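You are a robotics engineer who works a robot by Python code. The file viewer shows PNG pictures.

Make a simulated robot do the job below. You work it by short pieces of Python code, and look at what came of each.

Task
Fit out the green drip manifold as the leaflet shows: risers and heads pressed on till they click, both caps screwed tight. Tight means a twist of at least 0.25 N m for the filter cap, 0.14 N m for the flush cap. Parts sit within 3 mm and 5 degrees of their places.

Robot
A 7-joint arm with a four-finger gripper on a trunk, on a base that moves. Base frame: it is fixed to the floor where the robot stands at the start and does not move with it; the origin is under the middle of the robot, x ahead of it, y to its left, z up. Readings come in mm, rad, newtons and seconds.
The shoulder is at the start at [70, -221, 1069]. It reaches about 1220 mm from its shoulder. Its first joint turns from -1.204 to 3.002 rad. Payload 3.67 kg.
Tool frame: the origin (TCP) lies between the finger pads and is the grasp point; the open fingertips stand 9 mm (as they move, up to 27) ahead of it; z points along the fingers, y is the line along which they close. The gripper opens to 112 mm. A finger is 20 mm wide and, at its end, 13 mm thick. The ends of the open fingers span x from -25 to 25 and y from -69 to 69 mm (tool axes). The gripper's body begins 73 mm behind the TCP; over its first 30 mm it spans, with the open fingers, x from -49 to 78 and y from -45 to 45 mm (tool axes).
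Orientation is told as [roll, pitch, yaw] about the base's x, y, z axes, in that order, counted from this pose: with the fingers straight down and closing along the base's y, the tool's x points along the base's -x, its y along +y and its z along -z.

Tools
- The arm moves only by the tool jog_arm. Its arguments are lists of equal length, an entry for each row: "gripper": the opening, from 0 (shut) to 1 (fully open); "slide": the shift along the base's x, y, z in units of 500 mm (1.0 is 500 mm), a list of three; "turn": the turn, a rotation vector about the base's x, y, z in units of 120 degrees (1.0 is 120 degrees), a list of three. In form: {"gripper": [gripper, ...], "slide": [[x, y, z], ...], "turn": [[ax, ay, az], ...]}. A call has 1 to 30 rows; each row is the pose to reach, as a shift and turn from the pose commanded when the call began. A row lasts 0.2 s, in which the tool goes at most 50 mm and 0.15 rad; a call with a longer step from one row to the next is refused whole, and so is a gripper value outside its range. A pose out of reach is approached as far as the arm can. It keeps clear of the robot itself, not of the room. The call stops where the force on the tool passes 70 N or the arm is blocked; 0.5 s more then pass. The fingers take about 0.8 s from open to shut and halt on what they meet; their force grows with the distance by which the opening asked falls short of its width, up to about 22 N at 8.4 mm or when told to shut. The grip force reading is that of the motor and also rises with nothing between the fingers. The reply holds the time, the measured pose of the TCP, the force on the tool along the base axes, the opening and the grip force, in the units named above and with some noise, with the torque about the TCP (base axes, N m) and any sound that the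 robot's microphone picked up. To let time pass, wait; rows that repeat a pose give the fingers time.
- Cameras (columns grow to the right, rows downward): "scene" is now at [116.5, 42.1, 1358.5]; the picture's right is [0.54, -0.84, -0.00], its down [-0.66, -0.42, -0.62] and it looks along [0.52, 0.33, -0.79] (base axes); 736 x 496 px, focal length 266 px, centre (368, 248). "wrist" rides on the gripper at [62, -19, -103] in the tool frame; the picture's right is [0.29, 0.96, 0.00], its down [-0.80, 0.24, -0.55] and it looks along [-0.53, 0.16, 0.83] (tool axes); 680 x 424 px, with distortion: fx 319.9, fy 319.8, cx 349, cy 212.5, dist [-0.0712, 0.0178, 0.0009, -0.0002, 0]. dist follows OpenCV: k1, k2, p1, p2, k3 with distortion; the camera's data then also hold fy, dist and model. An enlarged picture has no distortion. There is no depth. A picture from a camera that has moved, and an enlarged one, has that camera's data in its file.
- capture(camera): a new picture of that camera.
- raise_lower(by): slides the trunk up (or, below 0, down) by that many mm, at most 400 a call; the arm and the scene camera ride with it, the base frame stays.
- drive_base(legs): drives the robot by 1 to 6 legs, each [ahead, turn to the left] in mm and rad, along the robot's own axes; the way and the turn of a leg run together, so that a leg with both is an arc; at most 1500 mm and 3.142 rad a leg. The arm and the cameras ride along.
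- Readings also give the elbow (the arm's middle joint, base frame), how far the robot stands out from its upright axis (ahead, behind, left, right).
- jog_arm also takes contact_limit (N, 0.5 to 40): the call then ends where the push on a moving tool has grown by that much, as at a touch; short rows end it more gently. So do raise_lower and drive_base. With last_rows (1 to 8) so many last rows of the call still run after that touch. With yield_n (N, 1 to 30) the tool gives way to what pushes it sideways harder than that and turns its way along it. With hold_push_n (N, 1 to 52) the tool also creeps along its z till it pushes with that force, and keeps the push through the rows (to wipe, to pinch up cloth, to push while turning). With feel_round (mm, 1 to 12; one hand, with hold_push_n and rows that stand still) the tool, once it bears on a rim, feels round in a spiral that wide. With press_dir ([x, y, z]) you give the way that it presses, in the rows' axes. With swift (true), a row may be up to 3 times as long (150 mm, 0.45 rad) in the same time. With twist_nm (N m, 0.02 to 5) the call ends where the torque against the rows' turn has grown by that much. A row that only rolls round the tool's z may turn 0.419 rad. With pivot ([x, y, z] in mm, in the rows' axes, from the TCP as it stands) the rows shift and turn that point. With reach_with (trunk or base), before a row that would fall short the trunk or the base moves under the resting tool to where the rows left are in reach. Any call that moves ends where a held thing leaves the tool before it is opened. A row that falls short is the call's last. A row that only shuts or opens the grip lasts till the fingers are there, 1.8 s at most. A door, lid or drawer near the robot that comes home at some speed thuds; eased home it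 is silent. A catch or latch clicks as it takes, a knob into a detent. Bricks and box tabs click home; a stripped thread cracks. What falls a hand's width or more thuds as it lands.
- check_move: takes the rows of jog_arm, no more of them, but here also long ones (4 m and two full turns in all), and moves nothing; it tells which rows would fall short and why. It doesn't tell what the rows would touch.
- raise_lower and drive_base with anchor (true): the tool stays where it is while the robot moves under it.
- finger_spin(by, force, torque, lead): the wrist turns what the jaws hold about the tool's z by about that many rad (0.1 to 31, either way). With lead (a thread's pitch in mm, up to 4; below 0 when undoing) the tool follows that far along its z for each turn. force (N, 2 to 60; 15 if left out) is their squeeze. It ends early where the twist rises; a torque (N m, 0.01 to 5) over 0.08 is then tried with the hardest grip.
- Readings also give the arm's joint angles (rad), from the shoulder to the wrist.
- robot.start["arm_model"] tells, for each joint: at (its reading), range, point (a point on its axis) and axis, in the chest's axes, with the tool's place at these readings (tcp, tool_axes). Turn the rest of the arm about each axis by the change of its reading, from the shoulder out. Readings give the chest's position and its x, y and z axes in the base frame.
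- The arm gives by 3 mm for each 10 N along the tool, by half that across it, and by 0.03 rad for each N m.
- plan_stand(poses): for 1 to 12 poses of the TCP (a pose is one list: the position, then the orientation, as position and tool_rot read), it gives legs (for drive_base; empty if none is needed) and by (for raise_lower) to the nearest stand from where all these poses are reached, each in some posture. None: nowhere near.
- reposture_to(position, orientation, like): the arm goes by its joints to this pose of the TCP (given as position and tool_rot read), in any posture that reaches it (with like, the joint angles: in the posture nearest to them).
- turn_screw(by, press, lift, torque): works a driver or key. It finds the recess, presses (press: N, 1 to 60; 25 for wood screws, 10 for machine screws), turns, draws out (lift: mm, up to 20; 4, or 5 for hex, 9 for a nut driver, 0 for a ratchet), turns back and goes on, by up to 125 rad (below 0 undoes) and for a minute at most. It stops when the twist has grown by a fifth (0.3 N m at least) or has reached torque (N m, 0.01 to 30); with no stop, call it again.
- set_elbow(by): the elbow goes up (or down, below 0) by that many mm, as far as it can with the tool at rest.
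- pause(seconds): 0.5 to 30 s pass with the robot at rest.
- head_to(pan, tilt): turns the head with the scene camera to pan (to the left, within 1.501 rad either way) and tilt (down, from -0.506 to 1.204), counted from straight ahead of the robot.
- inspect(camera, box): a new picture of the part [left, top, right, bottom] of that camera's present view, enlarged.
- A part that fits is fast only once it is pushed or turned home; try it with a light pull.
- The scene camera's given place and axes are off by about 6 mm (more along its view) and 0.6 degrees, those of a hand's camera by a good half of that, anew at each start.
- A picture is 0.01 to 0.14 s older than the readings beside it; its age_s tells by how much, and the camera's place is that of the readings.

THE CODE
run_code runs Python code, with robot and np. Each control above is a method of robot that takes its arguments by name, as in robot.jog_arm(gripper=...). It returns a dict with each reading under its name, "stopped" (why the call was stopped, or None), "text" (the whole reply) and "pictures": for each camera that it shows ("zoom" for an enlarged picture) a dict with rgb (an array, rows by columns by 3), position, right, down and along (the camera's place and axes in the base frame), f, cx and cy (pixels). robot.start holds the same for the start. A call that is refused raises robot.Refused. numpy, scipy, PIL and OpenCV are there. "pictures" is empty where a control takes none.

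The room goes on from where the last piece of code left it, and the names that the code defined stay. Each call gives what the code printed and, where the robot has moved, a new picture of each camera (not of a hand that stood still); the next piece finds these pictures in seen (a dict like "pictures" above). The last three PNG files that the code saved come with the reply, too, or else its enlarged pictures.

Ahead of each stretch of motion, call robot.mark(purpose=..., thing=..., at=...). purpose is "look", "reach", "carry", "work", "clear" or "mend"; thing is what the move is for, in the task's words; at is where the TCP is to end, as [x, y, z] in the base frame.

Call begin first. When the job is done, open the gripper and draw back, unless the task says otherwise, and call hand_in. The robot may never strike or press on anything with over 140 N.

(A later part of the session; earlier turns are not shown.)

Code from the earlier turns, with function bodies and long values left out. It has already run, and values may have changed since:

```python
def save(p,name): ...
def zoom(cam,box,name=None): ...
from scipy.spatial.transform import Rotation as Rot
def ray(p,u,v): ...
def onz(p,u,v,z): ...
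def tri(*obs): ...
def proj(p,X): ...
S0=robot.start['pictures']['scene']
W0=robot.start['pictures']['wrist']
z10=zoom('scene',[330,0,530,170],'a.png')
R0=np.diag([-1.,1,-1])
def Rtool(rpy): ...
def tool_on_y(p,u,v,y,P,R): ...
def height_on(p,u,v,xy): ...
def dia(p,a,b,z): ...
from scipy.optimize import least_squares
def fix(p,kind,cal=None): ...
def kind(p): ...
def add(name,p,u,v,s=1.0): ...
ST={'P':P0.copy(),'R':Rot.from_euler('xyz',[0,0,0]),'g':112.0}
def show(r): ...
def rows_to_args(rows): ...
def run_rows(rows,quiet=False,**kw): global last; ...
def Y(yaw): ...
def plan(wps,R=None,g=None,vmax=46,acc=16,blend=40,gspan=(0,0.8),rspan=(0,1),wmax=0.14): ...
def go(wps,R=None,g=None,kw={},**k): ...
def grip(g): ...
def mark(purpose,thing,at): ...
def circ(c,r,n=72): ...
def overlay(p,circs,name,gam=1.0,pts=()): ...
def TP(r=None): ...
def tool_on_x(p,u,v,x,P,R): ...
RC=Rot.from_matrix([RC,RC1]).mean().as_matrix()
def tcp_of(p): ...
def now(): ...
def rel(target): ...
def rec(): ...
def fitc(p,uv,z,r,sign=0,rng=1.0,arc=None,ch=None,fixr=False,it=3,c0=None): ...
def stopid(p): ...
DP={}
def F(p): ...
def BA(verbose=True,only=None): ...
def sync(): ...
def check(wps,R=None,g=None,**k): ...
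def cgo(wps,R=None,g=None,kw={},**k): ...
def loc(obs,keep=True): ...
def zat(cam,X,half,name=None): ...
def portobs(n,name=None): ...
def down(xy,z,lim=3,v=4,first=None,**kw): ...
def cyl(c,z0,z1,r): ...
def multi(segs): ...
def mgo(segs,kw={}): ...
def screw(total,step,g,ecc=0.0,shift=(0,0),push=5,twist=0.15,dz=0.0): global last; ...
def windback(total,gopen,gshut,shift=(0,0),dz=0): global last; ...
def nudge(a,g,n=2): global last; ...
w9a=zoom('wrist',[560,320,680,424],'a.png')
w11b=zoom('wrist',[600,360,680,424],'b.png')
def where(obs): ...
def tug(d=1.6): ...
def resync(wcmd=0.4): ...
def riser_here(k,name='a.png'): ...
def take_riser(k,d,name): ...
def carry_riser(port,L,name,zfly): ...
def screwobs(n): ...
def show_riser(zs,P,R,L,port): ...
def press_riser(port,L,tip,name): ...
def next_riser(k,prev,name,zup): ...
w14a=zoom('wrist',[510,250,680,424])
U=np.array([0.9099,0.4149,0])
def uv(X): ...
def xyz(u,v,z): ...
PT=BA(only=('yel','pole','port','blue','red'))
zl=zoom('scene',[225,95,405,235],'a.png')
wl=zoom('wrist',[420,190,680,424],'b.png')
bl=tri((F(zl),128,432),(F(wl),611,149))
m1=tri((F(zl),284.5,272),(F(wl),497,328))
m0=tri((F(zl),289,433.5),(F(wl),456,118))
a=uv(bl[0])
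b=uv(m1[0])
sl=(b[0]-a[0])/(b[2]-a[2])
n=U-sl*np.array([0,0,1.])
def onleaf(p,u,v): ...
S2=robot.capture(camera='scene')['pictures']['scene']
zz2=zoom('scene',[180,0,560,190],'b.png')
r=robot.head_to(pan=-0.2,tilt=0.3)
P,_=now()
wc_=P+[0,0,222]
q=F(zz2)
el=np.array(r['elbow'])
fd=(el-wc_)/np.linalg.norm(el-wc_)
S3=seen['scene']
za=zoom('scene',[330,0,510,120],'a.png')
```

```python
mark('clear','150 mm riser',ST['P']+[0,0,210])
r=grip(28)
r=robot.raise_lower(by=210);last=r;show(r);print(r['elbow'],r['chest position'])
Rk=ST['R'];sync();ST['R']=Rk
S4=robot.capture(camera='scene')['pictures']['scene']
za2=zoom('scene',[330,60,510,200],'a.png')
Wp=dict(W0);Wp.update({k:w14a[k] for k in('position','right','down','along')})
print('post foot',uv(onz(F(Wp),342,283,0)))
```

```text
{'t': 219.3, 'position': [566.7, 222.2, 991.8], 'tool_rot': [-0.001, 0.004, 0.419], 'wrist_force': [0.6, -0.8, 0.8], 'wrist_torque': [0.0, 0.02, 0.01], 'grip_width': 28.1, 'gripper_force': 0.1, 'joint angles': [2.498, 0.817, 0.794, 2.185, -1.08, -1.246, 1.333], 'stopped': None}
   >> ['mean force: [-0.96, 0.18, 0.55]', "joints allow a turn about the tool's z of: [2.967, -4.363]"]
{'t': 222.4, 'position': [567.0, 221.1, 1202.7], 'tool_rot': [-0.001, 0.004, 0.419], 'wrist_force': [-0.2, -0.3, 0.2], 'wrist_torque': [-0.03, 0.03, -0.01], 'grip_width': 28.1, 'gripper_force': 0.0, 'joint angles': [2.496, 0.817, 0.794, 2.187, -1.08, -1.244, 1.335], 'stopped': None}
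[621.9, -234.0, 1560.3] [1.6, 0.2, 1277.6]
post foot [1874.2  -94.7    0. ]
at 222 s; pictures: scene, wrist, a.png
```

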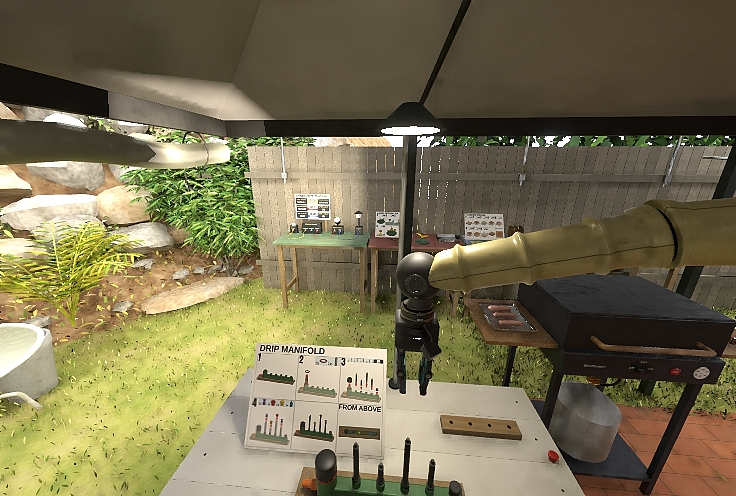

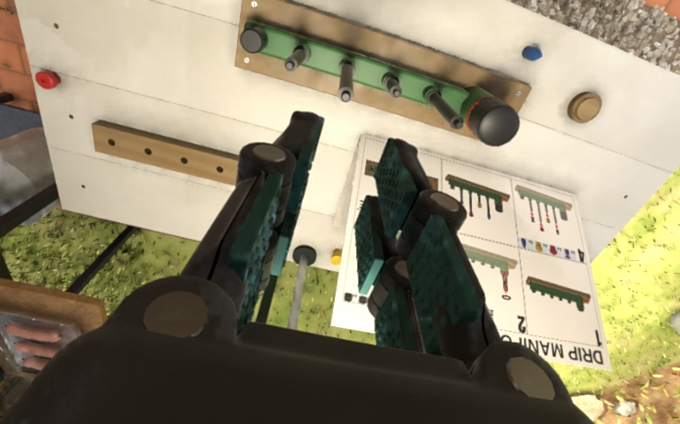

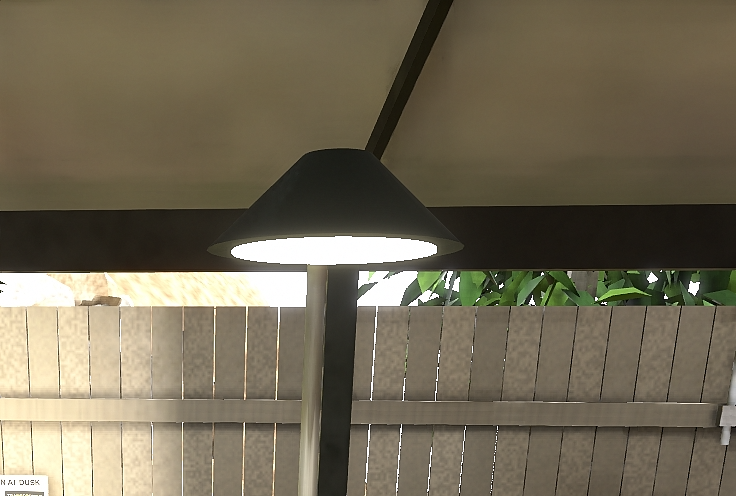

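```python
lf=tri((F(za),330,110),(F(za2),333,266));print('lamp far rim',uv(lf[0]),lf[1])
zl_=lf[0][2];print([uv(onz(F(za2),*q,zl_)) for q in[(206,250),(464,246)]])
print('eave corner',uv(tri((F(S3),222,99),(F(S4),226,137))[0]),'rafter',[uv(height_on(F(S4),468,0,xyz(u,-90,0))) for u in(700,)])
w15=zoom('wrist',[280,220,400,340],'a.png');w15b=zoom('wrist',[560,300,680,400],'b.png');w15c=zoom('wrist',[0,40,110,120])
AM=robot.start['arm_model']
def fk(q,Cp,Ca):
    Tm=np.eye(4);pts=[];axs=[]
    for i in range(7):
        p=np.array(AM['point'][i]);a=np.array(AM['axis'][i])
        pts.append(Tm[:3,:3]@p+Tm[:3,3]);axs.append(Tm[:3,:3]@a)
        Rm=Rot.from_rotvec(a/np.linalg.norm(a)*(q[i]-AM['at'][i])).as_matrix();M=np.eye(4);M[:3,:3]=Rm;M[:3,3]=p-Rm@p;Tm=Tm@M
    tcp=Tm[:3,:3]@AM['tcp']+Tm[:3,3];Rt=Tm[:3,:3]@np.array(AM['tool_axes']).T
    return np.array(pts)@Ca+Cp,np.array(axs)@Ca,tcp@Ca+Cp,Ca.T@Rt
def chest(): return np.array(last['chest position']),np.array(last['chest axes'])
pts,axs,tcp,Rt=fk(last['joint angles'],*chest());print(tcp,last['position'],pts[3],last['elbow'])
LO,HI=np.array(AM['range']).T
def ik(P,Rr,q0,C=None,up=0.0):
    C=C or chest();Rt=Rr.as_matrix()@R0;q0=np.clip(q0,LO+1e-3,HI-1e-3)
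    def res(q):
        pts,axs,tcp,R_=fk(q,*C)
        return np.r_[tcp-P,300*Rot.from_matrix(R_@Rt.T).as_rotvec(),1.0*(q-q0),up*(2000-pts[3][2])/100]
    s=least_squares(res,q0,bounds=(LO,HI));return s.x,np.linalg.norm(s.fun[:6])
```

```text
lamp far rim [ 831.   -12.6 1680.9] [5.1, 5.1]
[array([ 735.5,   59.8, 1680.9]), array([ 725.2,  -82.2, 1680.9])]
eave corner [1854.7 1053.6 1772.1] rafter [array([ 699.4,  -93.3, 1871.2])]
[ 566.984   221.6133 1202.1168] [567.0, 221.1, 1202.7] [ 620.5078 -236.4549 1561.4676] [621.9, -234.0, 1560.3]
at 222 s; pictures: a.png, b.png
```

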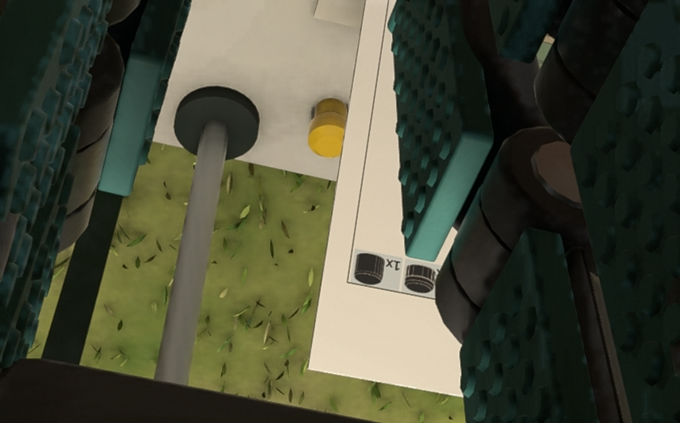

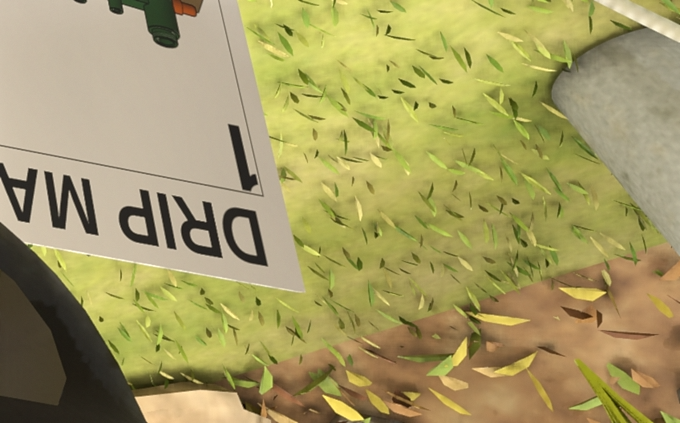

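```python
print('TR',uv(tri((F(w15),309,370),(F(zl),643,57))[0]),uv(onleaf(w15,309,370)),'TL',uv(tri((F(w15b),304,291),(F(zl),85,41))[0]),uv(onleaf(w15b,304,291)))
add('yeltop',w15,326.5,141.5,1.5)
leaf=np.array([xyz(698+153*t,v,803+266*t) for t in np.linspace(0,1,32) for v in np.linspace(20,441,60)])
pole=np.array([xyz(985,-13,z) for z in np.arange(800,1750,6.)])
lamp=np.array([xyz(745+80*np.cos(a),-12+80*np.sin(a),1675) for a in np.linspace(0,6.28,24)])
def segd(X,a,b):
    t=np.clip(((X-a)@(b-a))/((b-a)@(b-a)),0,1);return np.linalg.norm(X-a-np.outer(t,b-a),axis=1)
def boxd(X,lo,hi): return np.linalg.norm(np.maximum(np.maximum(np.array(lo)-X,X-np.array(hi)),0),axis=1)
def clear(q,C=None):
    pts,axs,tcp,Rt=fk(q,*(C or chest()));w=pts[5];out={}
    for n,X,r0 in(('leaf',leaf,0),('pole',pole,8),('lamp',lamp,0)):
        Xt=(X-tcp)@Rt;Xc=(Xt-[65,-15,-104])@RC
        ds=dict(fore=(segd(X,w,w-axs[4]*330)-43).min(),elb=(segd(X,w-axs[4]*330,pts[3])-70).min(),upper=(segd(X,pts[1],pts[3])-70).min(),
          body=boxd(Xt,[-49,-42,-150],[35,42,-55]).min(),fing=boxd(Xt,[-27,-45,-60],[27,45,28]).min(),cam=boxd(Xc,[-32,-24,-45],[32,24,4]).min(),neck=(segd(X,w,tcp-Rt[:,2]*140)-38).min())
        k=min(ds,key=ds.get);out[n]=(k,int(ds[k]-r0))
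    return out,uv(pts[3])
YY=0.807
path=[xyz(700,10,1185),xyz(850,60,1150),xyz(980,88,1120),xyz(980,88,1050),xyz(980,88,980),xyz(980,88,920),xyz(961,48.5,875),xyz(961,48.5,832)]
for up in(0,1):
    q=np.array(last['joint angles'])
    for X in path:
        q,e=ik(X,Y(YY),q,up=up);print(up,uv(X),round(e,1),q.round(2),*clear(q))
```

```text
TR [ 852.1   20.7 1065.5] [ 847.3   19.6 1069.1] TL [ 847.2  439.4 1064.1] [ 845.1  436.  1065.1]
0 [ 700.   10. 1185.] 0.0 [ 2.33  0.72  0.87  1.96 -1.1  -1.25  0.86] {'leaf': ('fing', 146), 'pole': ('body', 215), 'lamp': ('fore', 187)} [ 521.  -416.2 1540.6]
0 [ 850.1   60.  1150. ] 0.0 [ 2.12  0.55  0.9   1.54 -1.07 -1.27  0.65] {'leaf': ('fing', 52), 'pole': ('body', 82), 'lamp': ('elb', 170)} [ 584.7 -321.  1498.3]
0 [ 980.1   88.  1120. ] 0.0 [ 1.94  0.39  0.94  1.07 -1.03 -1.34  0.41] {'leaf': ('fing', 90), 'pole': ('fore', 23), 'lamp': ('elb', 192)} [ 626.5 -225.5 1433. ]
0 [ 980.1   88.  1050. ] 0.0 [ 1.87  0.38  0.92  1.08 -1.06 -1.26  0.42] {'leaf': ('cam', 79), 'pole': ('fore', 22), 'lamp': ('elb', 233)} [ 635.7 -222.7 1400.4]
0 [980.1  88.  980. ] 0.0 [ 1.79  0.37  0.91  1.07 -1.08 -1.19  0.43] {'leaf': ('cam', 35), 'pole': ('fore', 22), 'lamp': ('elb', 271)} [ 643.5 -215.4 1364. ]
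0 [980.1  88.  920. ] 0.0 [ 1.72  0.36  0.9   1.03 -1.09 -1.13  0.42] {'leaf': ('cam', 27), 'pole': ('fore', 23), 'lamp': ('elb', 301)} [ 648.5 -205.9 1329.5]
0 [961.1  48.5 875. ] 0.0 [ 1.71  0.42  0.86  1.13 -1.13 -1.06  0.44] {'leaf': ('cam', 35), 'pole': ('fore', 8), 'lamp': ('elb', 323)} [ 647.4 -240.8 1319.3]
0 [961.1  48.5 832. ] 0.0 [ 1.65  0.41  0.86  1.09 -1.14 -1.02  0.43] {'leaf': ('fore', 27), 'pole': ('fore', 8), 'lamp': ('elb', 345)} [ 649.7 -231.  1291.5]
1 [ 700.   10. 1185.] 0.0 [ 2.67  0.2   0.23  1.96 -0.39 -0.8   0.31] {'leaf': ('fing', 146), 'pole': ('body', 215), 'lamp': ('fore', 111)} [ 407.8 -211.7 1718.2]
1 [ 850.1   60.  1150. ] 0.0 [ 2.42  0.01  0.1   1.54 -0.1  -0.89  0.03] {'leaf': ('fing', 53), 'pole': ('body', 82), 'lamp': ('elb', 40)} [ 485.4  -93.7 1645.6]
1 [ 980.1   88.  1120. ] 0.1 [ 2.15 -0.02  0.04  1.07 -0.02 -1.08 -0.05] {'leaf': ('fing', 90), 'pole': ('fing', 42), 'lamp': ('elb', 93)} [ 562.3  -54.7 1533.5]
1 [ 980.1   88.  1050. ] 0.1 [ 2.08 -0.03  0.02  1.08 -0.   -1.   -0.06] {'leaf': ('cam', 79), 'pole': ('fing', 42), 'lamp': ('elb', 125)} [ 577.9  -46.1 1499.7]
1 [980.1  88.  980. ] 0.1 [ 2.   -0.04  0.02  1.07 -0.   -0.93 -0.06] {'leaf': ('cam', 34), 'pole': ('fing', 42), 'lamp': ('elb', 158)} [ 593.9  -40.1 1458.9]
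1 [980.1  88.  920. ] 0.1 [ 1.92 -0.04  0.01  1.03 -0.   -0.88 -0.06] {'leaf': ('cam', 26), 'pole': ('fing', 42), 'lamp': ('elb', 193)} [ 606.4  -35.9 1418.6]
1 [961.1  48.5 875. ] 0.1 [ 1.9  -0.    0.    1.13 -0.   -0.78 -0.09] {'leaf': ('cam', 35), 'pole': ('fing', 13), 'lamp': ('elb', 198)} [ 613.2  -53.1 1413.5]
1 [961.1  48.5 832. ] 0.1 [ 1.84 -0.    0.    1.09 -0.   -0.75 -0.1 ] {'leaf': ('fore', 28), 'pole': ('fing', 13), 'lamp': ('elb', 230)} [ 620.8  -50.7 1379.4]
at 222 s; pictures: none, as the robot has not moved
```

```python
r=robot.head_to(pan=-0.2,tilt=0.85);last=r
YL=PT['yeltop'].copy()
mark('reach','yellow head',[*YL[:2],832])
r=mgo([dict(wps=[xyz(980,88,1125)],R=Y(YY),g=38,acc=12,vmax=44)]);print(r['elbow'],clear(r['joint angles']))
r=robot.set_elbow(by=110);last=r;show(r);print(r['elbow'],clear(r['joint angles']));rec()
```

```text
{'t': 226.8, 'position': [855.4, 485.8, 1126.7], 'tool_rot': [0.003, 0.006, 0.806], 'wrist_force': [0.5, 0.0, 0.0], 'wrist_torque': [0.0, -0.01, 0.01], 'grip_width': 38.0, 'gripper_force': 0.1, 'joint angles': [1.939, 0.38, 0.941, 1.052, -1.016, -1.356, 0.401], 'stopped': None}
   >> ["joints allow a turn about the tool's z of: [3.316, -3.491]"]
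[661.9, 55.3, 1434.3] ({'leaf': ('fing', 94), 'pole': ('fore', 21), 'lamp': ('elb', 188)}, array([ 625.9, -222.3, 1435.5]))
{'t': 228.5, 'position': [854.8, 487.8, 1127.0], 'tool_rot': [0.004, 0.004, 0.806], 'wrist_force': [-0.1, 1.0, -0.7], 'wrist_torque': [0.01, 0.0, 0.04], 'grip_width': 38.0, 'gripper_force': 0.1, 'joint angles': [2.145, 0.061, 0.188, 1.054, -0.208, -1.115, 0.049], 'stopped': None}
[560.3, 153.9, 1530.7] ({'leaf': ('fing', 94), 'pole': ('fore', 41), 'lamp': ('elb', 95)}, array([ 574. ,  -90.4, 1530.3]))
cmd [ 855.2  486.7 1125. ] read-cmd [-0.4  1.1  2. ] cam-cmd [0.7 1.5 2.2] rot [0.0037 0.0047 0.8058]
at 229 s; pictures: scene, wrist
```

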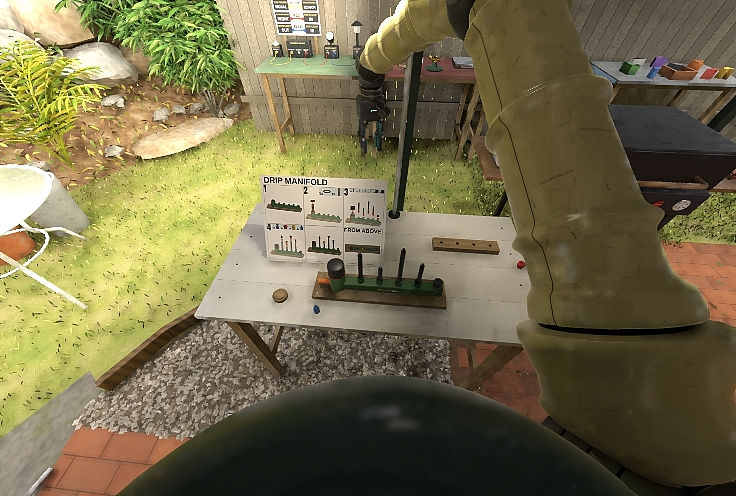

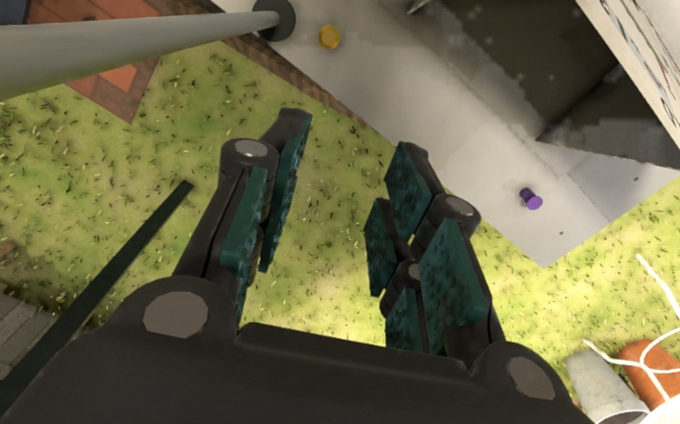

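```python
W16=seen['wrist']
w16a=zoom('wrist',[240,0,370,75],'a.png');w16b=zoom('wrist',[485,165,585,240],'b.png')
f=fitc(w16a,None,828,12,sign=-1,rng=4,c0=[*YL[:2],828],ch=[1,0,-1]);print(f,YL)
for q in [(0,31),(0,100),(150,21),(150,55)]:
    o,d=ray(F(W16),*q);nn=np.cross(d,[0,0,1]);nn/=np.linalg.norm(nn);print(height_on(F(W16),*q,PT['pole'])[2],((o-PT['pole'])@nn).round(1))
q=np.array(last['joint angles'])
for X in path[3:]:
    q,e=ik(X,Y(YY),q);print(uv(X),round(e,1),q.round(2),*clear(q))
```

```text
(array([468.3055, 217.4324]), array([853.9299, 444.4852, 828.    ]), 12.44, 0.01) [853.928  442.6738 830.5544]
1146.9 4.8
1157.7 -9.4
1077.0 4.5
1087.1 -8.1
[ 980.1   88.  1050. ] 0.0 [ 2.07  0.06  0.18  1.08 -0.22 -1.01  0.05] {'leaf': ('cam', 79), 'pole': ('fore', 42), 'lamp': ('elb', 128)} [ 590.4  -84.  1495.8]
[980.1  88.  980. ] 0.0 [ 1.99  0.05  0.17  1.06 -0.22 -0.94  0.06] {'leaf': ('cam', 35), 'pole': ('fore', 42), 'lamp': ('elb', 161)} [ 605.9  -77.4 1455.2]
[980.1  88.  920. ] 0.0 [ 1.91  0.05  0.17  1.03 -0.23 -0.89  0.06] {'leaf': ('cam', 27), 'pole': ('fore', 42), 'lamp': ('elb', 196)} [ 617.6  -71.7 1415.1]
[961.1  48.5 875. ] 0.0 [ 1.9   0.09  0.15  1.13 -0.24 -0.79  0.04] {'leaf': ('cam', 35), 'pole': ('fing', 13), 'lamp': ('elb', 203)} [ 623.7  -92.1 1409.7]
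[961.1  48.5 832. ] 0.0 [ 1.83  0.08  0.15  1.08 -0.24 -0.76  0.04] {'leaf': ('fore', 29), 'pole': ('fing', 13), 'lamp': ('elb', 234)} [ 630.6  -88.  1375.8]
at 229 s; pictures: a.png, b.png
```

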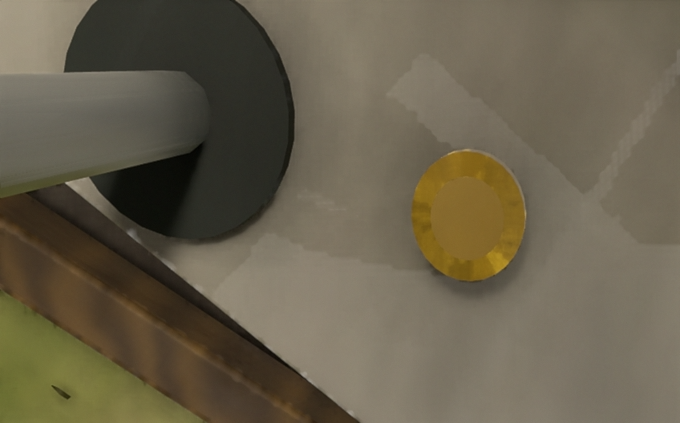

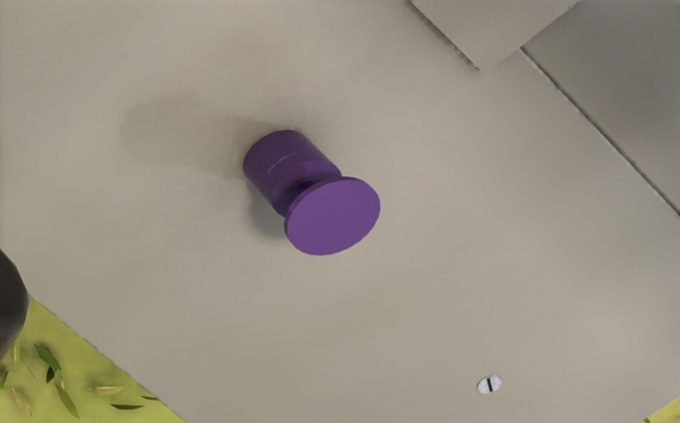

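```python
add('yeltop',w16a,467,217.5,1.5);add('purtop',w16b,333.5,217.5,1.5);add('purtop',w11b,393.5,297,2)
PT=BA(only=('yel','pur'));YL=PT['yeltop'].copy();print(uv(YL),uv(PT['purtop']))
resync(0.1);ST['R']=Rot.from_euler('xyz',[0.003,0.004,0.806])
r=mgo([dict(wps=[xyz(980,88,925),[*YL[:2],878]],R=Y(YY),acc=7,vmax=26,blend=20)]);print(r['elbow'],clear(r['joint angles']));rec()
wa=zat('wrist',YL,65);P,R=tcp_of(wa)
f=fitc(wa,None,826.5,12.5,sign=-1,rng=3,c0=[*YL[:2],826.5],ch=[1,0,-1],arc=(-40,130));print(f,P)
overlay(wa,cyl(f[1],814.5,826.5,f[2]),'a.png',0.7)
zs=zat('scene',P+[0,0,210],50,'b.png')
overlay(w9a,cyl(YL,814.5,826.5,12.5)+cyl(YL,798.5,810.5,9),'c.png')
```

```text
scene [ 0.5046  4.0883  6.8483 -0.0052 -0.0078 -0.0071] [1.0481 1.2921 0.9624 0.0018 0.0014 0.0008]
wrist [ 4.2712 -1.7747 -4.2904  0.0033  0.0003 -0.0066] [0.1814 0.3932 0.6888 0.0012 0.0008 0.0008]
rms 0.4785830974472057
purtop [682.2 775.4 831.1] [0.8 1.9 1.7] [0.4, 0.6]
yeltop [854.2 443.6 830. ] [0.6 0.7 1. ] [1.4, 1.4, 0.1, 3.3, 0.6]
[961.3  49.2 830. ] [942.4 422.5 831.1]
{'t': 231.6, 'position': [852.9, 442.2, 875.7], 'tool_rot': [-0.001, -0.001, 0.805], 'wrist_force': [0.1, 0.5, -0.7], 'wrist_torque': [-0.01, 0.01, -0.02], 'grip_width': 38.0, 'gripper_force': 0.0, 'joint angles': [1.901, 0.082, 0.141, 1.131, -0.227, -0.785, 0.033], 'stopped': None}
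   >> ["joints allow a turn about the tool's z of: [3.491, -3.491]"]
[605.5, 176.0, 1410.5] ({'leaf': ('cam', 33), 'pole': ('fing', 13), 'lamp': ('elb', 202)}, array([ 621.6,  -89.7, 1411.3]))
cmd [854.2 443.6 878. ] read-cmd [-1.3 -1.4 -2.3] cam-cmd [-1.  -1.1 -2.9] rot [-0.0004 -0.0024  0.8052]
(array([348.0244, 201.8742]), array([853.7687, 444.2136, 826.5   ]), 12.51, 0.01) [853.2213 442.5165 875.1423]
at 232 s; pictures: scene, wrist, a.png, b.png, c.png
```

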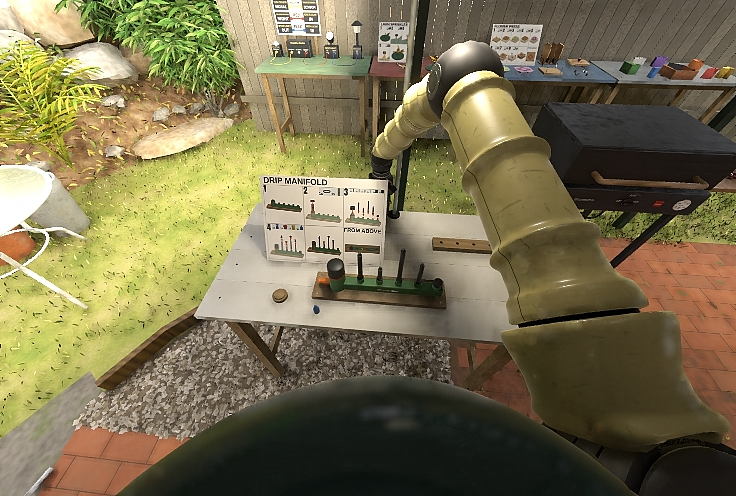

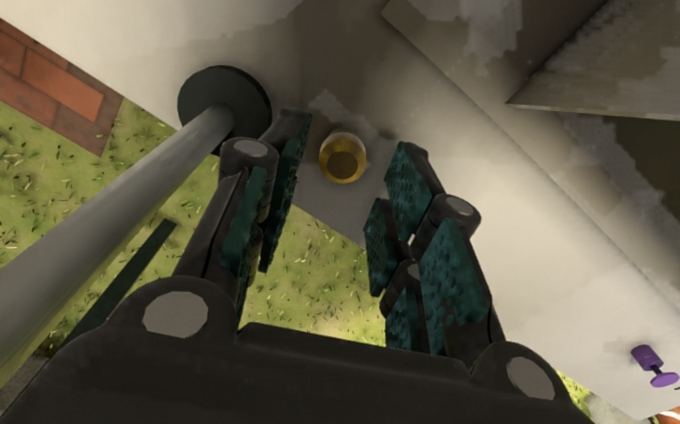

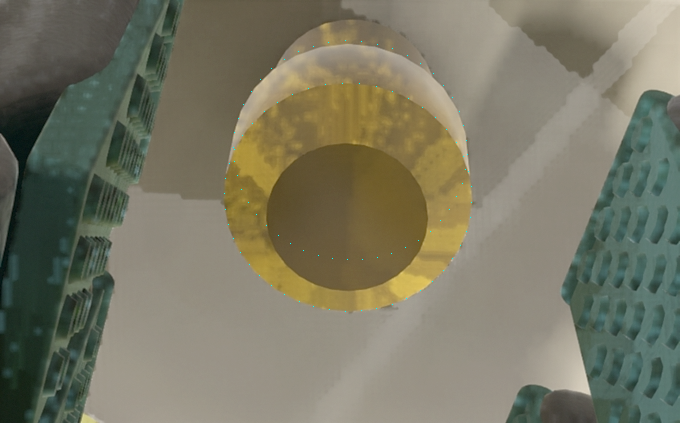

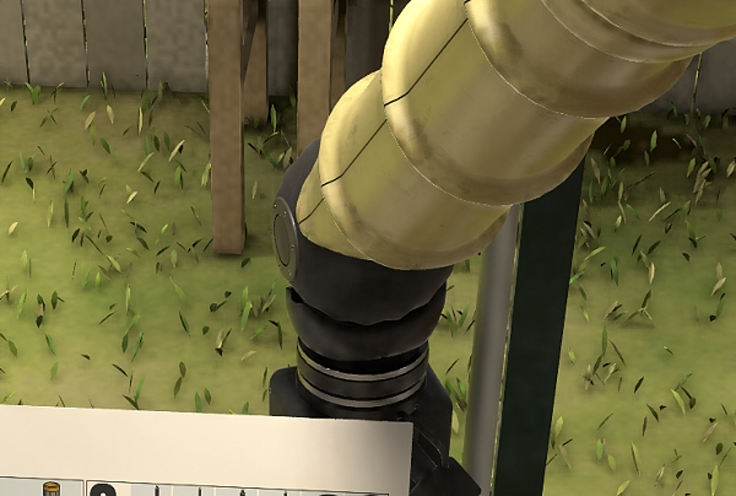

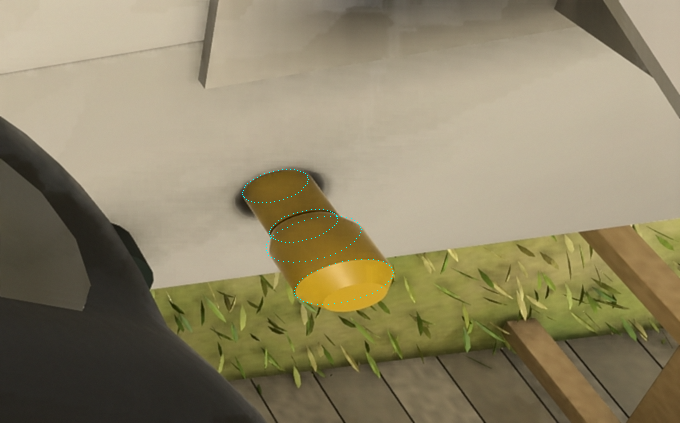

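```python
w17=zoom('wrist',[600,330,680,400],'c.png')
d=f[1][:2]-P[:2];resync(0.1)
tg=[*(ST['P'][:2]+d),837]
r=cgo([[*tg[:2],862],tg],g=35,vmax=10,acc=4,blend=5)
r=grip(12);rec()
def held(zr,rad,ch,arc=(-40,130),sign=-1,name='a.png',extra=()):
    wa=zoom('wrist',[275,125,405,245]);P,R=tcp_of(fix(wa,None,DP[stopid(wa)]) if stopid(wa) in DP else wa)
    f=fitc(wa,None,P[2]-zr,rad,sign=sign,rng=2,c0=P+R@[0,0,zr],ch=ch,arc=arc);t=R.T@(f[1]-P);print('held',f[1:],t.round(2))
    overlay(wa,[(f[1],f[2])]+[(f[1]+R@[0,0,dz],rr) for dz,rr in extra],name,0.7);return t
zt=(now()[0][2]+r['position'][2]+ST['P'][2])/3;print(zt)
t=held(zt-826.5,12.5,[1,0,-1],extra=[(12,12.5),(28,9)])
```

```text
{'t': 233.5, 'position': [855.6, 443.2, 837.7], 'tool_rot': [-0.001, 0.001, 0.805], 'wrist_force': [0.5, 0.1, 0.2], 'wrist_torque': [0.02, 0.02, -0.02], 'grip_width': 34.8, 'gripper_force': 0.0, 'joint angles': [1.836, 0.077, 0.141, 1.082, -0.225, -0.771, 0.03], 'stopped': None}
   >> ["joints allow a turn about the tool's z of: [3.491, -3.316]"]
{'t': 234.0, 'position': [855.1, 443.7, 838.0], 'tool_rot': [0.001, 0.001, 0.805], 'wrist_force': [-0.1, 0.6, 0.3], 'wrist_torque': [-0.01, 0.02, 0.04], 'grip_width': 22.4, 'gripper_force': 20.9, 'joint angles': [1.838, 0.075, 0.141, 1.082, -0.225, -0.771, 0.03], 'stopped': None}
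   >> ['mean force: [0.29, 0.02, -0.24]', "joints allow a turn about the tool's z of: [3.491, -3.316]"]
cmd [853.7 444.2 837. ] read-cmd [ 1.4 -0.5  1. ] cam-cmd [ 0.3  2.3 -0.4] rot [0.0013 0.0007 0.8042]
837.193291542742
held (array([854.1879, 446.7446, 825.8866]), 12.49, 0.06) [-0.31  0.07 10.69]
at 234 s; pictures: scene, wrist, c.png, a.png
```

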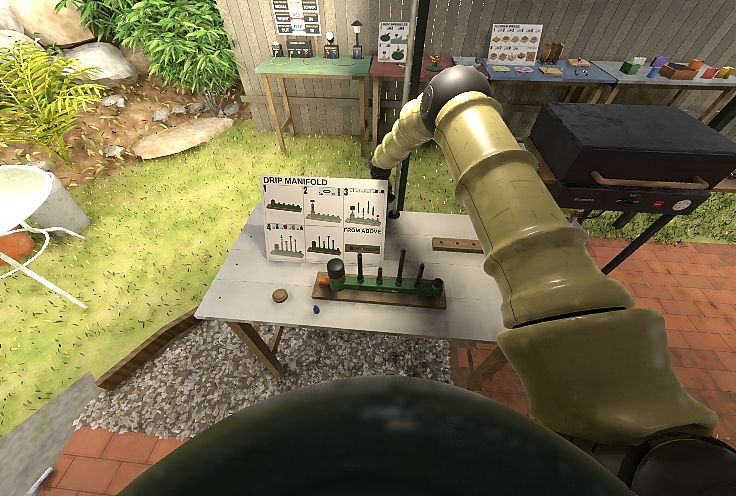

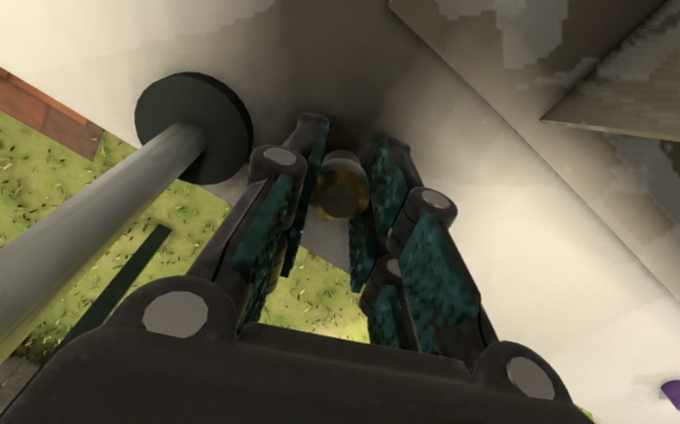

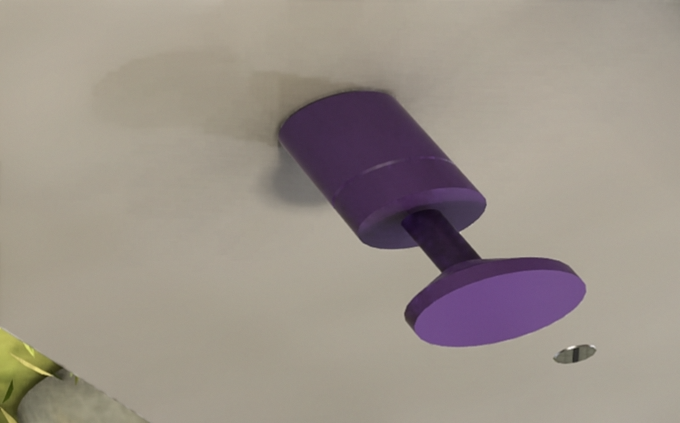

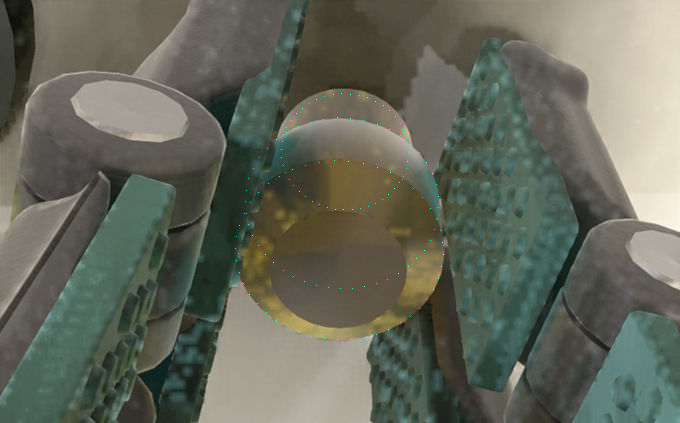

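```python
add('purtop',w17,500,308,2.5)
HL=zt-798.5;pt=PT['port2'][:2].copy();YAW=0.428
segs=[dict(wps=[[*tg[:2],865],xyz(980,88,915),xyz(980,88,1138),xyz(790,58,1130),[*pt,1075]],R=Y(YAW),acc=8,vmax=32,blend=25,rspan=(0.5,0.95)),dict(wps=[[*pt,931+HL+7]],vmax=16,acc=5)]
def sim(segs,step=2,C=None,q=None):
    q=np.array(last['joint angles']) if q is None else q;mn={};zm=0
    for P_,R_,g_ in multi(segs)[::step]:
        q,e=ik(P_,R_,q,C);o,el=clear(q,C);zm=max(zm,el[2])
        for k,v in o.items():
            if k not in mn or v[1]<mn[k][1]: mn[k]=(*v,uv(P_))
    print(mn,'elbow max',zm,q.round(2));return mn
mn=sim(segs)
assert mn['leaf'][1]>18 and mn['lamp'][1]>30 and mn['pole'][1]>10
mark('carry','yellow head',[*pt,921+HL])
r=mgo(segs);rec()
wa=zoom('wrist',[150,20,540,263],'a.png')
zs=zat('scene',[*pt,945],40,'b.png')
```

```text
{'leaf': ('cam', 25, array([979. ,  85.9, 921.8])), 'pole': ('fing', 14, array([961.1,  49.9, 841.7])), 'lamp': ('elb', 49, array([ 814.4,   61.9, 1131. ]))} elbow max 1713.0 [ 2.45 -0.09  0.12  2.17 -0.03 -0.27  0.45]
{'t': 241.9, 'position': [541.9, 276.6, 977.2], 'tool_rot': [-0.003, -0.002, 0.429], 'wrist_force': [-0.3, -0.2, 0.5], 'wrist_torque': [-0.01, -0.01, -0.06], 'grip_width': 22.4, 'gripper_force': 20.4, 'joint angles': [2.447, -0.089, 0.122, 2.171, -0.045, -0.271, 0.475], 'stopped': None}
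   >> ["joints allow a turn about the tool's z of: [1.396, -4.538]"]
cmd [541.1 275.9 976.7] read-cmd [0.8 0.7 0.5] cam-cmd [ 0.7  0.2 -0.5] rot [-0.0022  0.0003  0.4284]
at 242 s; pictures: scene, wrist, a.png, b.png
```

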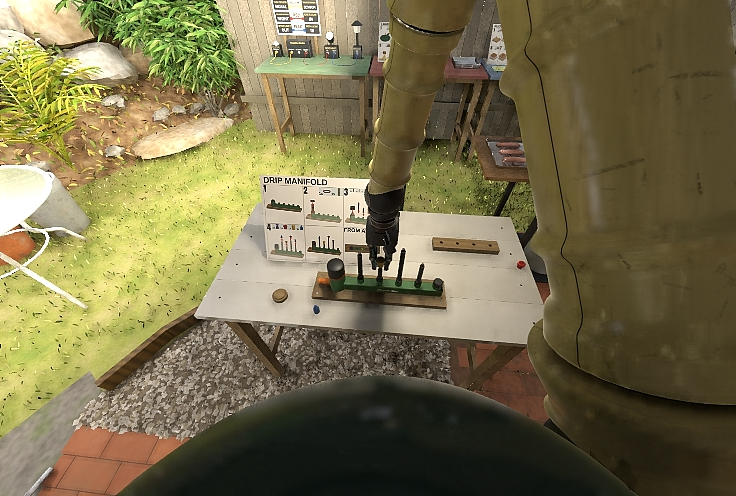

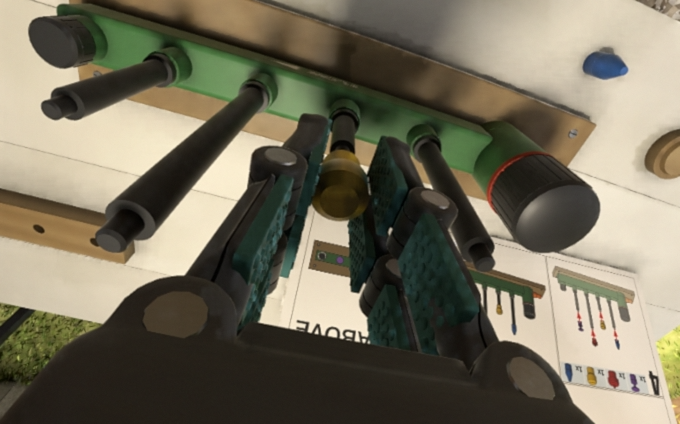

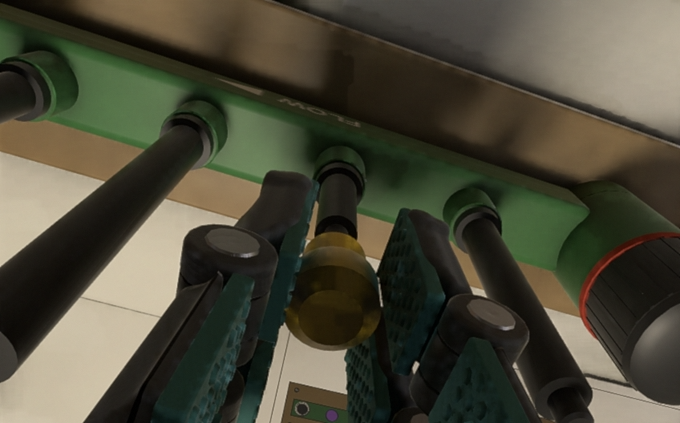

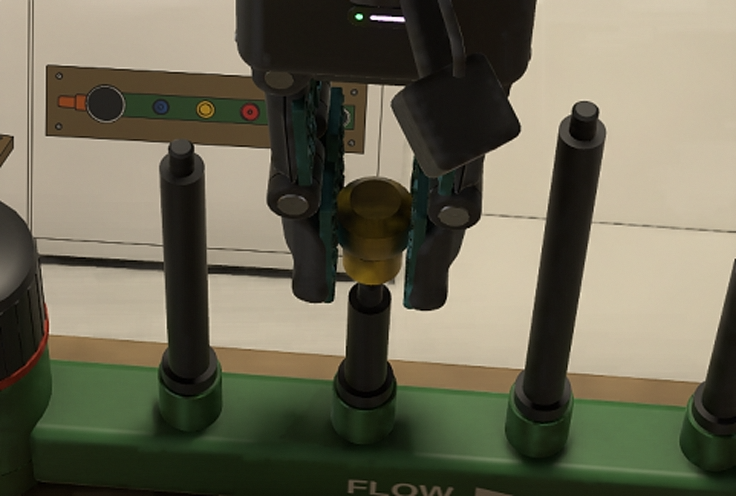

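```python
SH={'port1':981,'port2':921,'port3':1011,'port4':951}
for k_,z_ in SH.items(): PT['sh'+k_]=np.array([*PT[k_][:2],z_-0.2])
def shobs(port,name=None):
    X=PT['sh'+port];p=zat('wrist',X,60);o=F(p)['position'];az=np.degrees(np.arctan2(o[1]-X[1],o[0]-X[0]))
    f=fitc(p,None,X[2],7,sign=0,rng=1.5,c0=X,arc=(az-115,az+115),fixr=True);print(port,f[1:])
    if name: overlay(p,[(f[1],7),(f[1]+[0,0,9],4)],name,0.55)
    return ('sh'+port,p,*f[0])
obs=[shobs('port3','c.png'),shobs('port1'),shobs('port4'),screwobs('boardscrew3')]
loc(obs,keep=False)
def head_offset(port,HL,rb,ch,sign=-1):
    wa=zoom('wrist',[290,110,405,185]);P,R=tcp_of(fix(wa,None,DP[stopid(wa)]))
    X=PT['sh'+port];o=F(wa)['position'];az=np.degrees(np.arctan2(o[1]-X[1],o[0]-X[0]))
    fb=fitc(wa,None,P[2]-HL,rb,sign=sign,rng=1.5,c0=P+R@[0,0,HL],ch=ch,arc=(az-55,az+55),fixr=True)
    fr=fitc(wa,None,X[2],7,sign=0,rng=1.0,c0=X,arc=(az-80,az+80),fixr=True)
    print('tcp',P.round(2),'head bottom',fb[1:],(R.T@(fb[1]-P)).round(2),'riser',fr[1:],X)
    overlay(wa,[(fb[1],rb),(fr[1],7)],'a.png',0.55)
    zs=zat('scene',X+[0,0,20],30);overlay(zs,[(fb[1],rb),(X,7)],'b.png',0.55)
    return fb[1],fr[1]
hb,rr=head_offset('port2',HL,9,[1,0,-1])
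```

```text
port3 (array([ 565.6925,  221.0212, 1010.8   ]), 7.0, 0.03)
port1 (array([516.07  , 329.8781, 980.8   ]), 7.0, 0.04)
port4 (array([590.5172, 166.3621, 950.8   ]), 7.0, 0.03)
boardscrew3 (array([425.9388, 440.2554, 817.5681]), 3.57, 0.05)
loc [541.65 276.45 976.59] cmd [541.06 275.94 976.69] res [ 0.1 -0.4  0.1  0.2 -0.3  0.3  0.   0.4]
tcp [541.65 276.45 976.59] head bottom (array([541.371 , 276.0119, 937.8996]), 9.0, 0.04) [ 0.46 -0.22 38.69] riser (array([540.8616, 275.7916, 920.8   ]), 7.0, 0.02) [541.062  275.9362 920.8   ]
at 242 s; pictures: c.png, a.png, b.png
```

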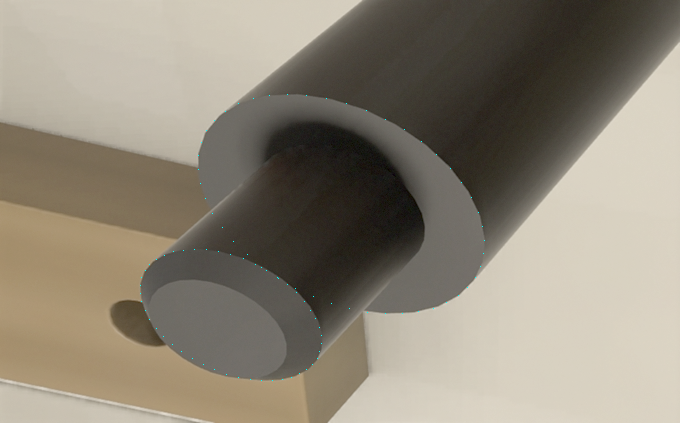

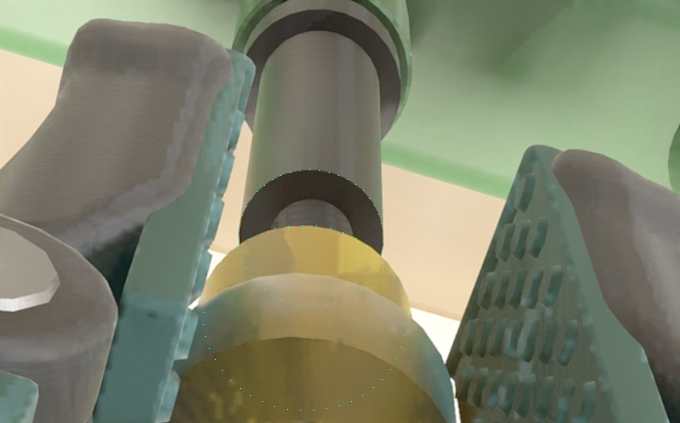

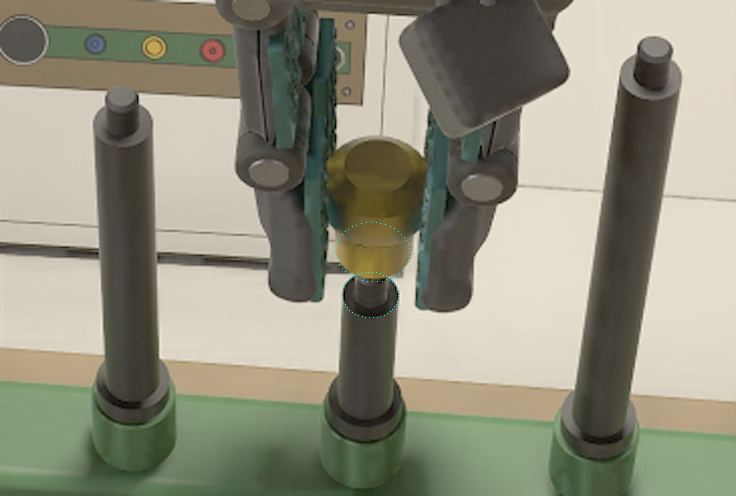

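```python
def press_head(port,HL,hb,rr,name,lim=9):
    c=ST['P'][:2]+rr[:2]-hb[:2];zf=SH[port]+HL
    mark('work',name,[*PT[port][:2],zf])
    r=down(c,zf-5,lim,2.0,first=ST['P'][2]-2);rec();print('seat z',zf)
    if 'snap' in r['text']:
        tug(1.5+0.3*max(0,r['wrist_force'][2])+(0 if r['stopped'] else 1.2));return True
    return False
ok=press_head('port2',HL,hb,rr,'yellow head');print(ok)
zs=zat('scene',[*pt,945],30,'b.png')
```

```text
{'t': 244.7, 'position': [541.8, 275.9, 960.9], 'tool_rot': [-0.001, 0.0, 0.429], 'wrist_force': [-1.0, -0.4, -6.9], 'wrist_torque': [-0.03, 0.04, 0.01], 'grip_width': 22.4, 'gripper_force': 20.5, 'joint angles': [2.414, -0.093, 0.119, 2.164, -0.045, -0.244, 0.473], 'stopped': "stopped in row 11: the force on the tool changed by as much as was asked; the commanded pose now lies on the row's line, as far along as the tool got"}
   >> ["joints allow a turn about the tool's z of: [1.396, -4.538]", "stopped in row 11: the force on the tool changed by as much as was asked; the commanded pose now lies on the row's line, as far along as the tool got"]
cmd [540.6 275.7 960.2] read-cmd [1.2 0.2 0.7] cam-cmd [ 2.9  0.6 -0.7] rot [-0.0021 -0.0006  0.4281]
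seat z 959.693291542742
False
at 245 s; pictures: scene, wrist, b.png
```

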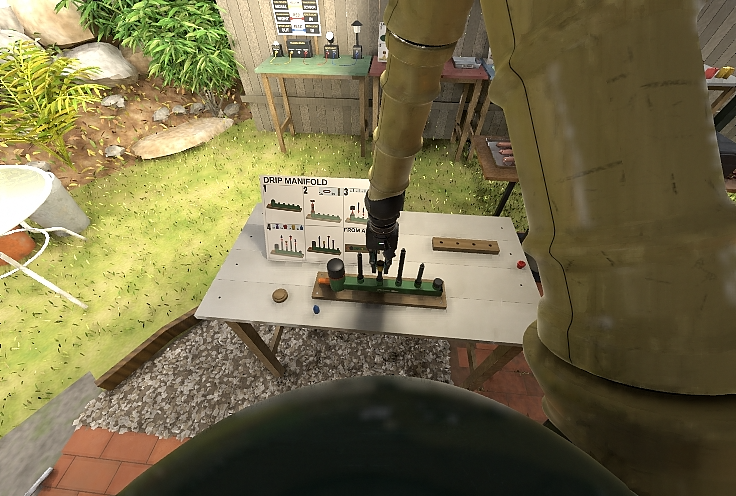

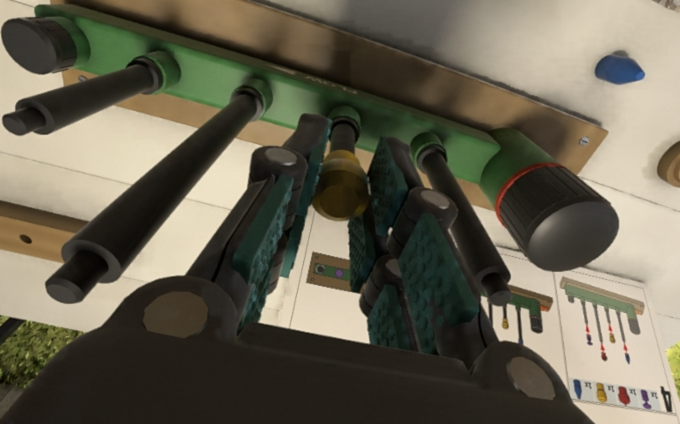

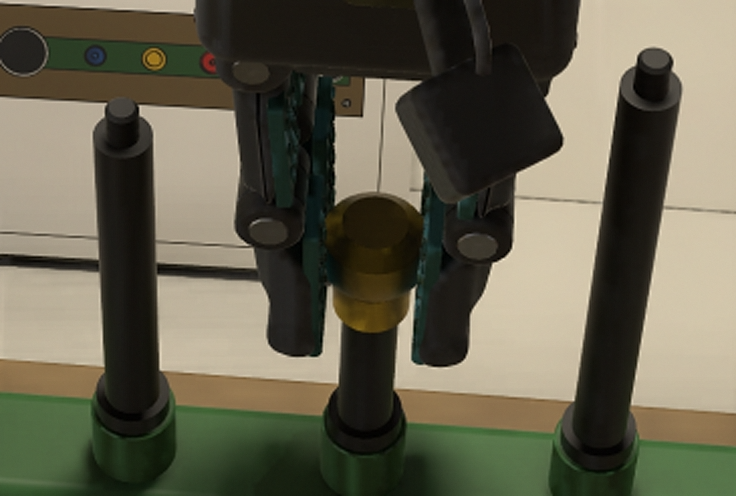

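```python
ST['P'][2]+=2
z0=ST['P'].copy()
r=run_rows([(z0-[0,0,a],ST['R'],12) for a in (2,4,5.5,7,7)]);rec()
```

```text
{'t': 245.8, 'position': [541.6, 276.8, 959.6], 'tool_rot': [-0.001, -0.002, 0.429], 'wrist_force': [-0.3, -0.4, 7.5], 'wrist_torque': [0.01, 0.0, 0.0], 'grip_width': 22.4, 'gripper_force': 20.9, 'joint angles': [2.409, -0.094, 0.117, 2.162, -0.044, -0.241, 0.473], 'stopped': None}
   >> ["joints allow a turn about the tool's z of: [1.571, -4.538]", 'heard: snap']
cmd [540.6 275.7 955.2] read-cmd [1.  1.1 4.4] cam-cmd [0.1 0.9 2.2] rot [ 0.0001 -0.0007  0.4276]
at 246 s; pictures: scene, wrist
```

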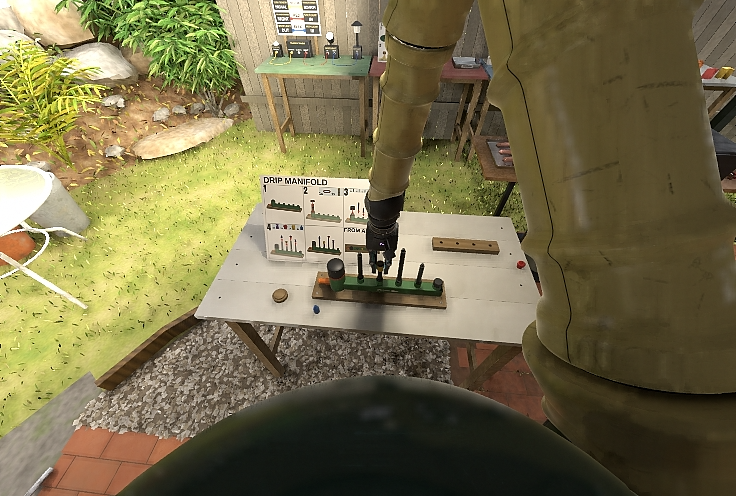

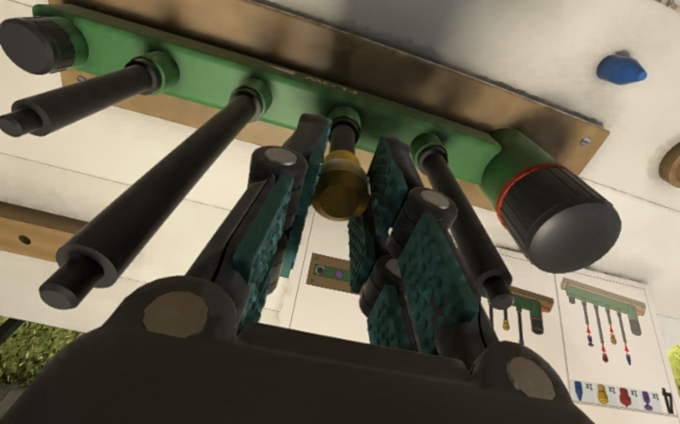

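```python
r=tug(4.0)
assert r['position'][2]<961
mark('clear','yellow head',[*pt,1060])
r=grip(33);resync(0.3)
BL=PT['bluetop'].copy();p0=ST['P'].copy();print(uv(BL))
mark('reach','blue head',[*BL[:2],830])
segs=[dict(wps=[[p0[0],p0[1],1005],xyz(510,30,1015),xyz(495,205,970),[*BL[:2],880]],R=Y(YAW),g=32,acc=9,vmax=34,blend=25)]
r=mgo(segs);rec()
wa=zat('wrist',BL-[0,0,15],65);P,R=tcp_of(wa)
f=fitc(wa,None,BL[2],3,sign=0,rng=1.5,c0=BL,fixr=True);print(f,P)
f2=fitc(wa,None,798.5,9,sign=-1,rng=2.5,c0=[*BL[:2],798.5],ch=[-1,0,1],arc=(135,275),fixr=True);print(f2)
overlay(wa,[(f[1],3),(f2[1],9),(f2[1]+[0,0,20],9)],'a.png',0.6)
```

```text
{'t': 246.5, 'position': [541.4, 276.7, 959.6], 'tool_rot': [-0.001, -0.004, 0.429], 'wrist_force': [1.1, 0.4, -2.2], 'wrist_torque': [0.04, -0.03, 0.01], 'grip_width': 22.4, 'gripper_force': 20.5, 'joint angles': [2.41, -0.094, 0.117, 2.166, -0.044, -0.237, 0.473], 'stopped': None}
   >> ['mean force: [0.74, 0.84, -2.7]', "joints allow a turn about the tool's z of: [1.396, -4.538]"]
{'t': 247.2, 'position': [540.9, 275.7, 960.3], 'tool_rot': [-0.001, -0.002, 0.429], 'wrist_force': [0.0, -0.9, -0.8], 'wrist_torque': [0.03, -0.03, 0.01], 'grip_width': 33.1, 'gripper_force': 0.1, 'joint angles': [2.414, -0.093, 0.117, 2.168, -0.044, -0.239, 0.473], 'stopped': None}
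   >> ['mean force: [0.54, 0.92, -0.63]', "joints allow a turn about the tool's z of: [1.396, -4.538]"]
[515.  216.5 835.2]
{'t': 252.8, 'position': [378.4, 411.5, 880.7], 'tool_rot': [0.001, -0.002, 0.429], 'wrist_force': [0.0, 1.8, 0.6], 'wrist_torque': [-0.03, -0.01, 0.01], 'grip_width': 33.1, 'gripper_force': 0.0, 'joint angles': [2.182, -0.168, 0.506, 2.03, -1.082, -0.365, 1.766], 'stopped': None}
   >> ["joints allow a turn about the tool's z of: [1.047, -4.887]"]
cmd [378.7 410.7 880. ] read-cmd [-0.3  0.8  0.7] cam-cmd [1.2 0.5 0.8] rot [-0.0004 -0.0021  0.4285]
(array([328.9906, 275.7027]), array([379.7249, 410.3696, 835.2036]), 3.0, 0.03) [379.8812 411.1513 880.8253]
(array([338.2059, 144.1234]), array([379.4786, 410.3576, 798.5   ]), 9.0, 0.08)
at 253 s; pictures: scene, wrist, a.png
```

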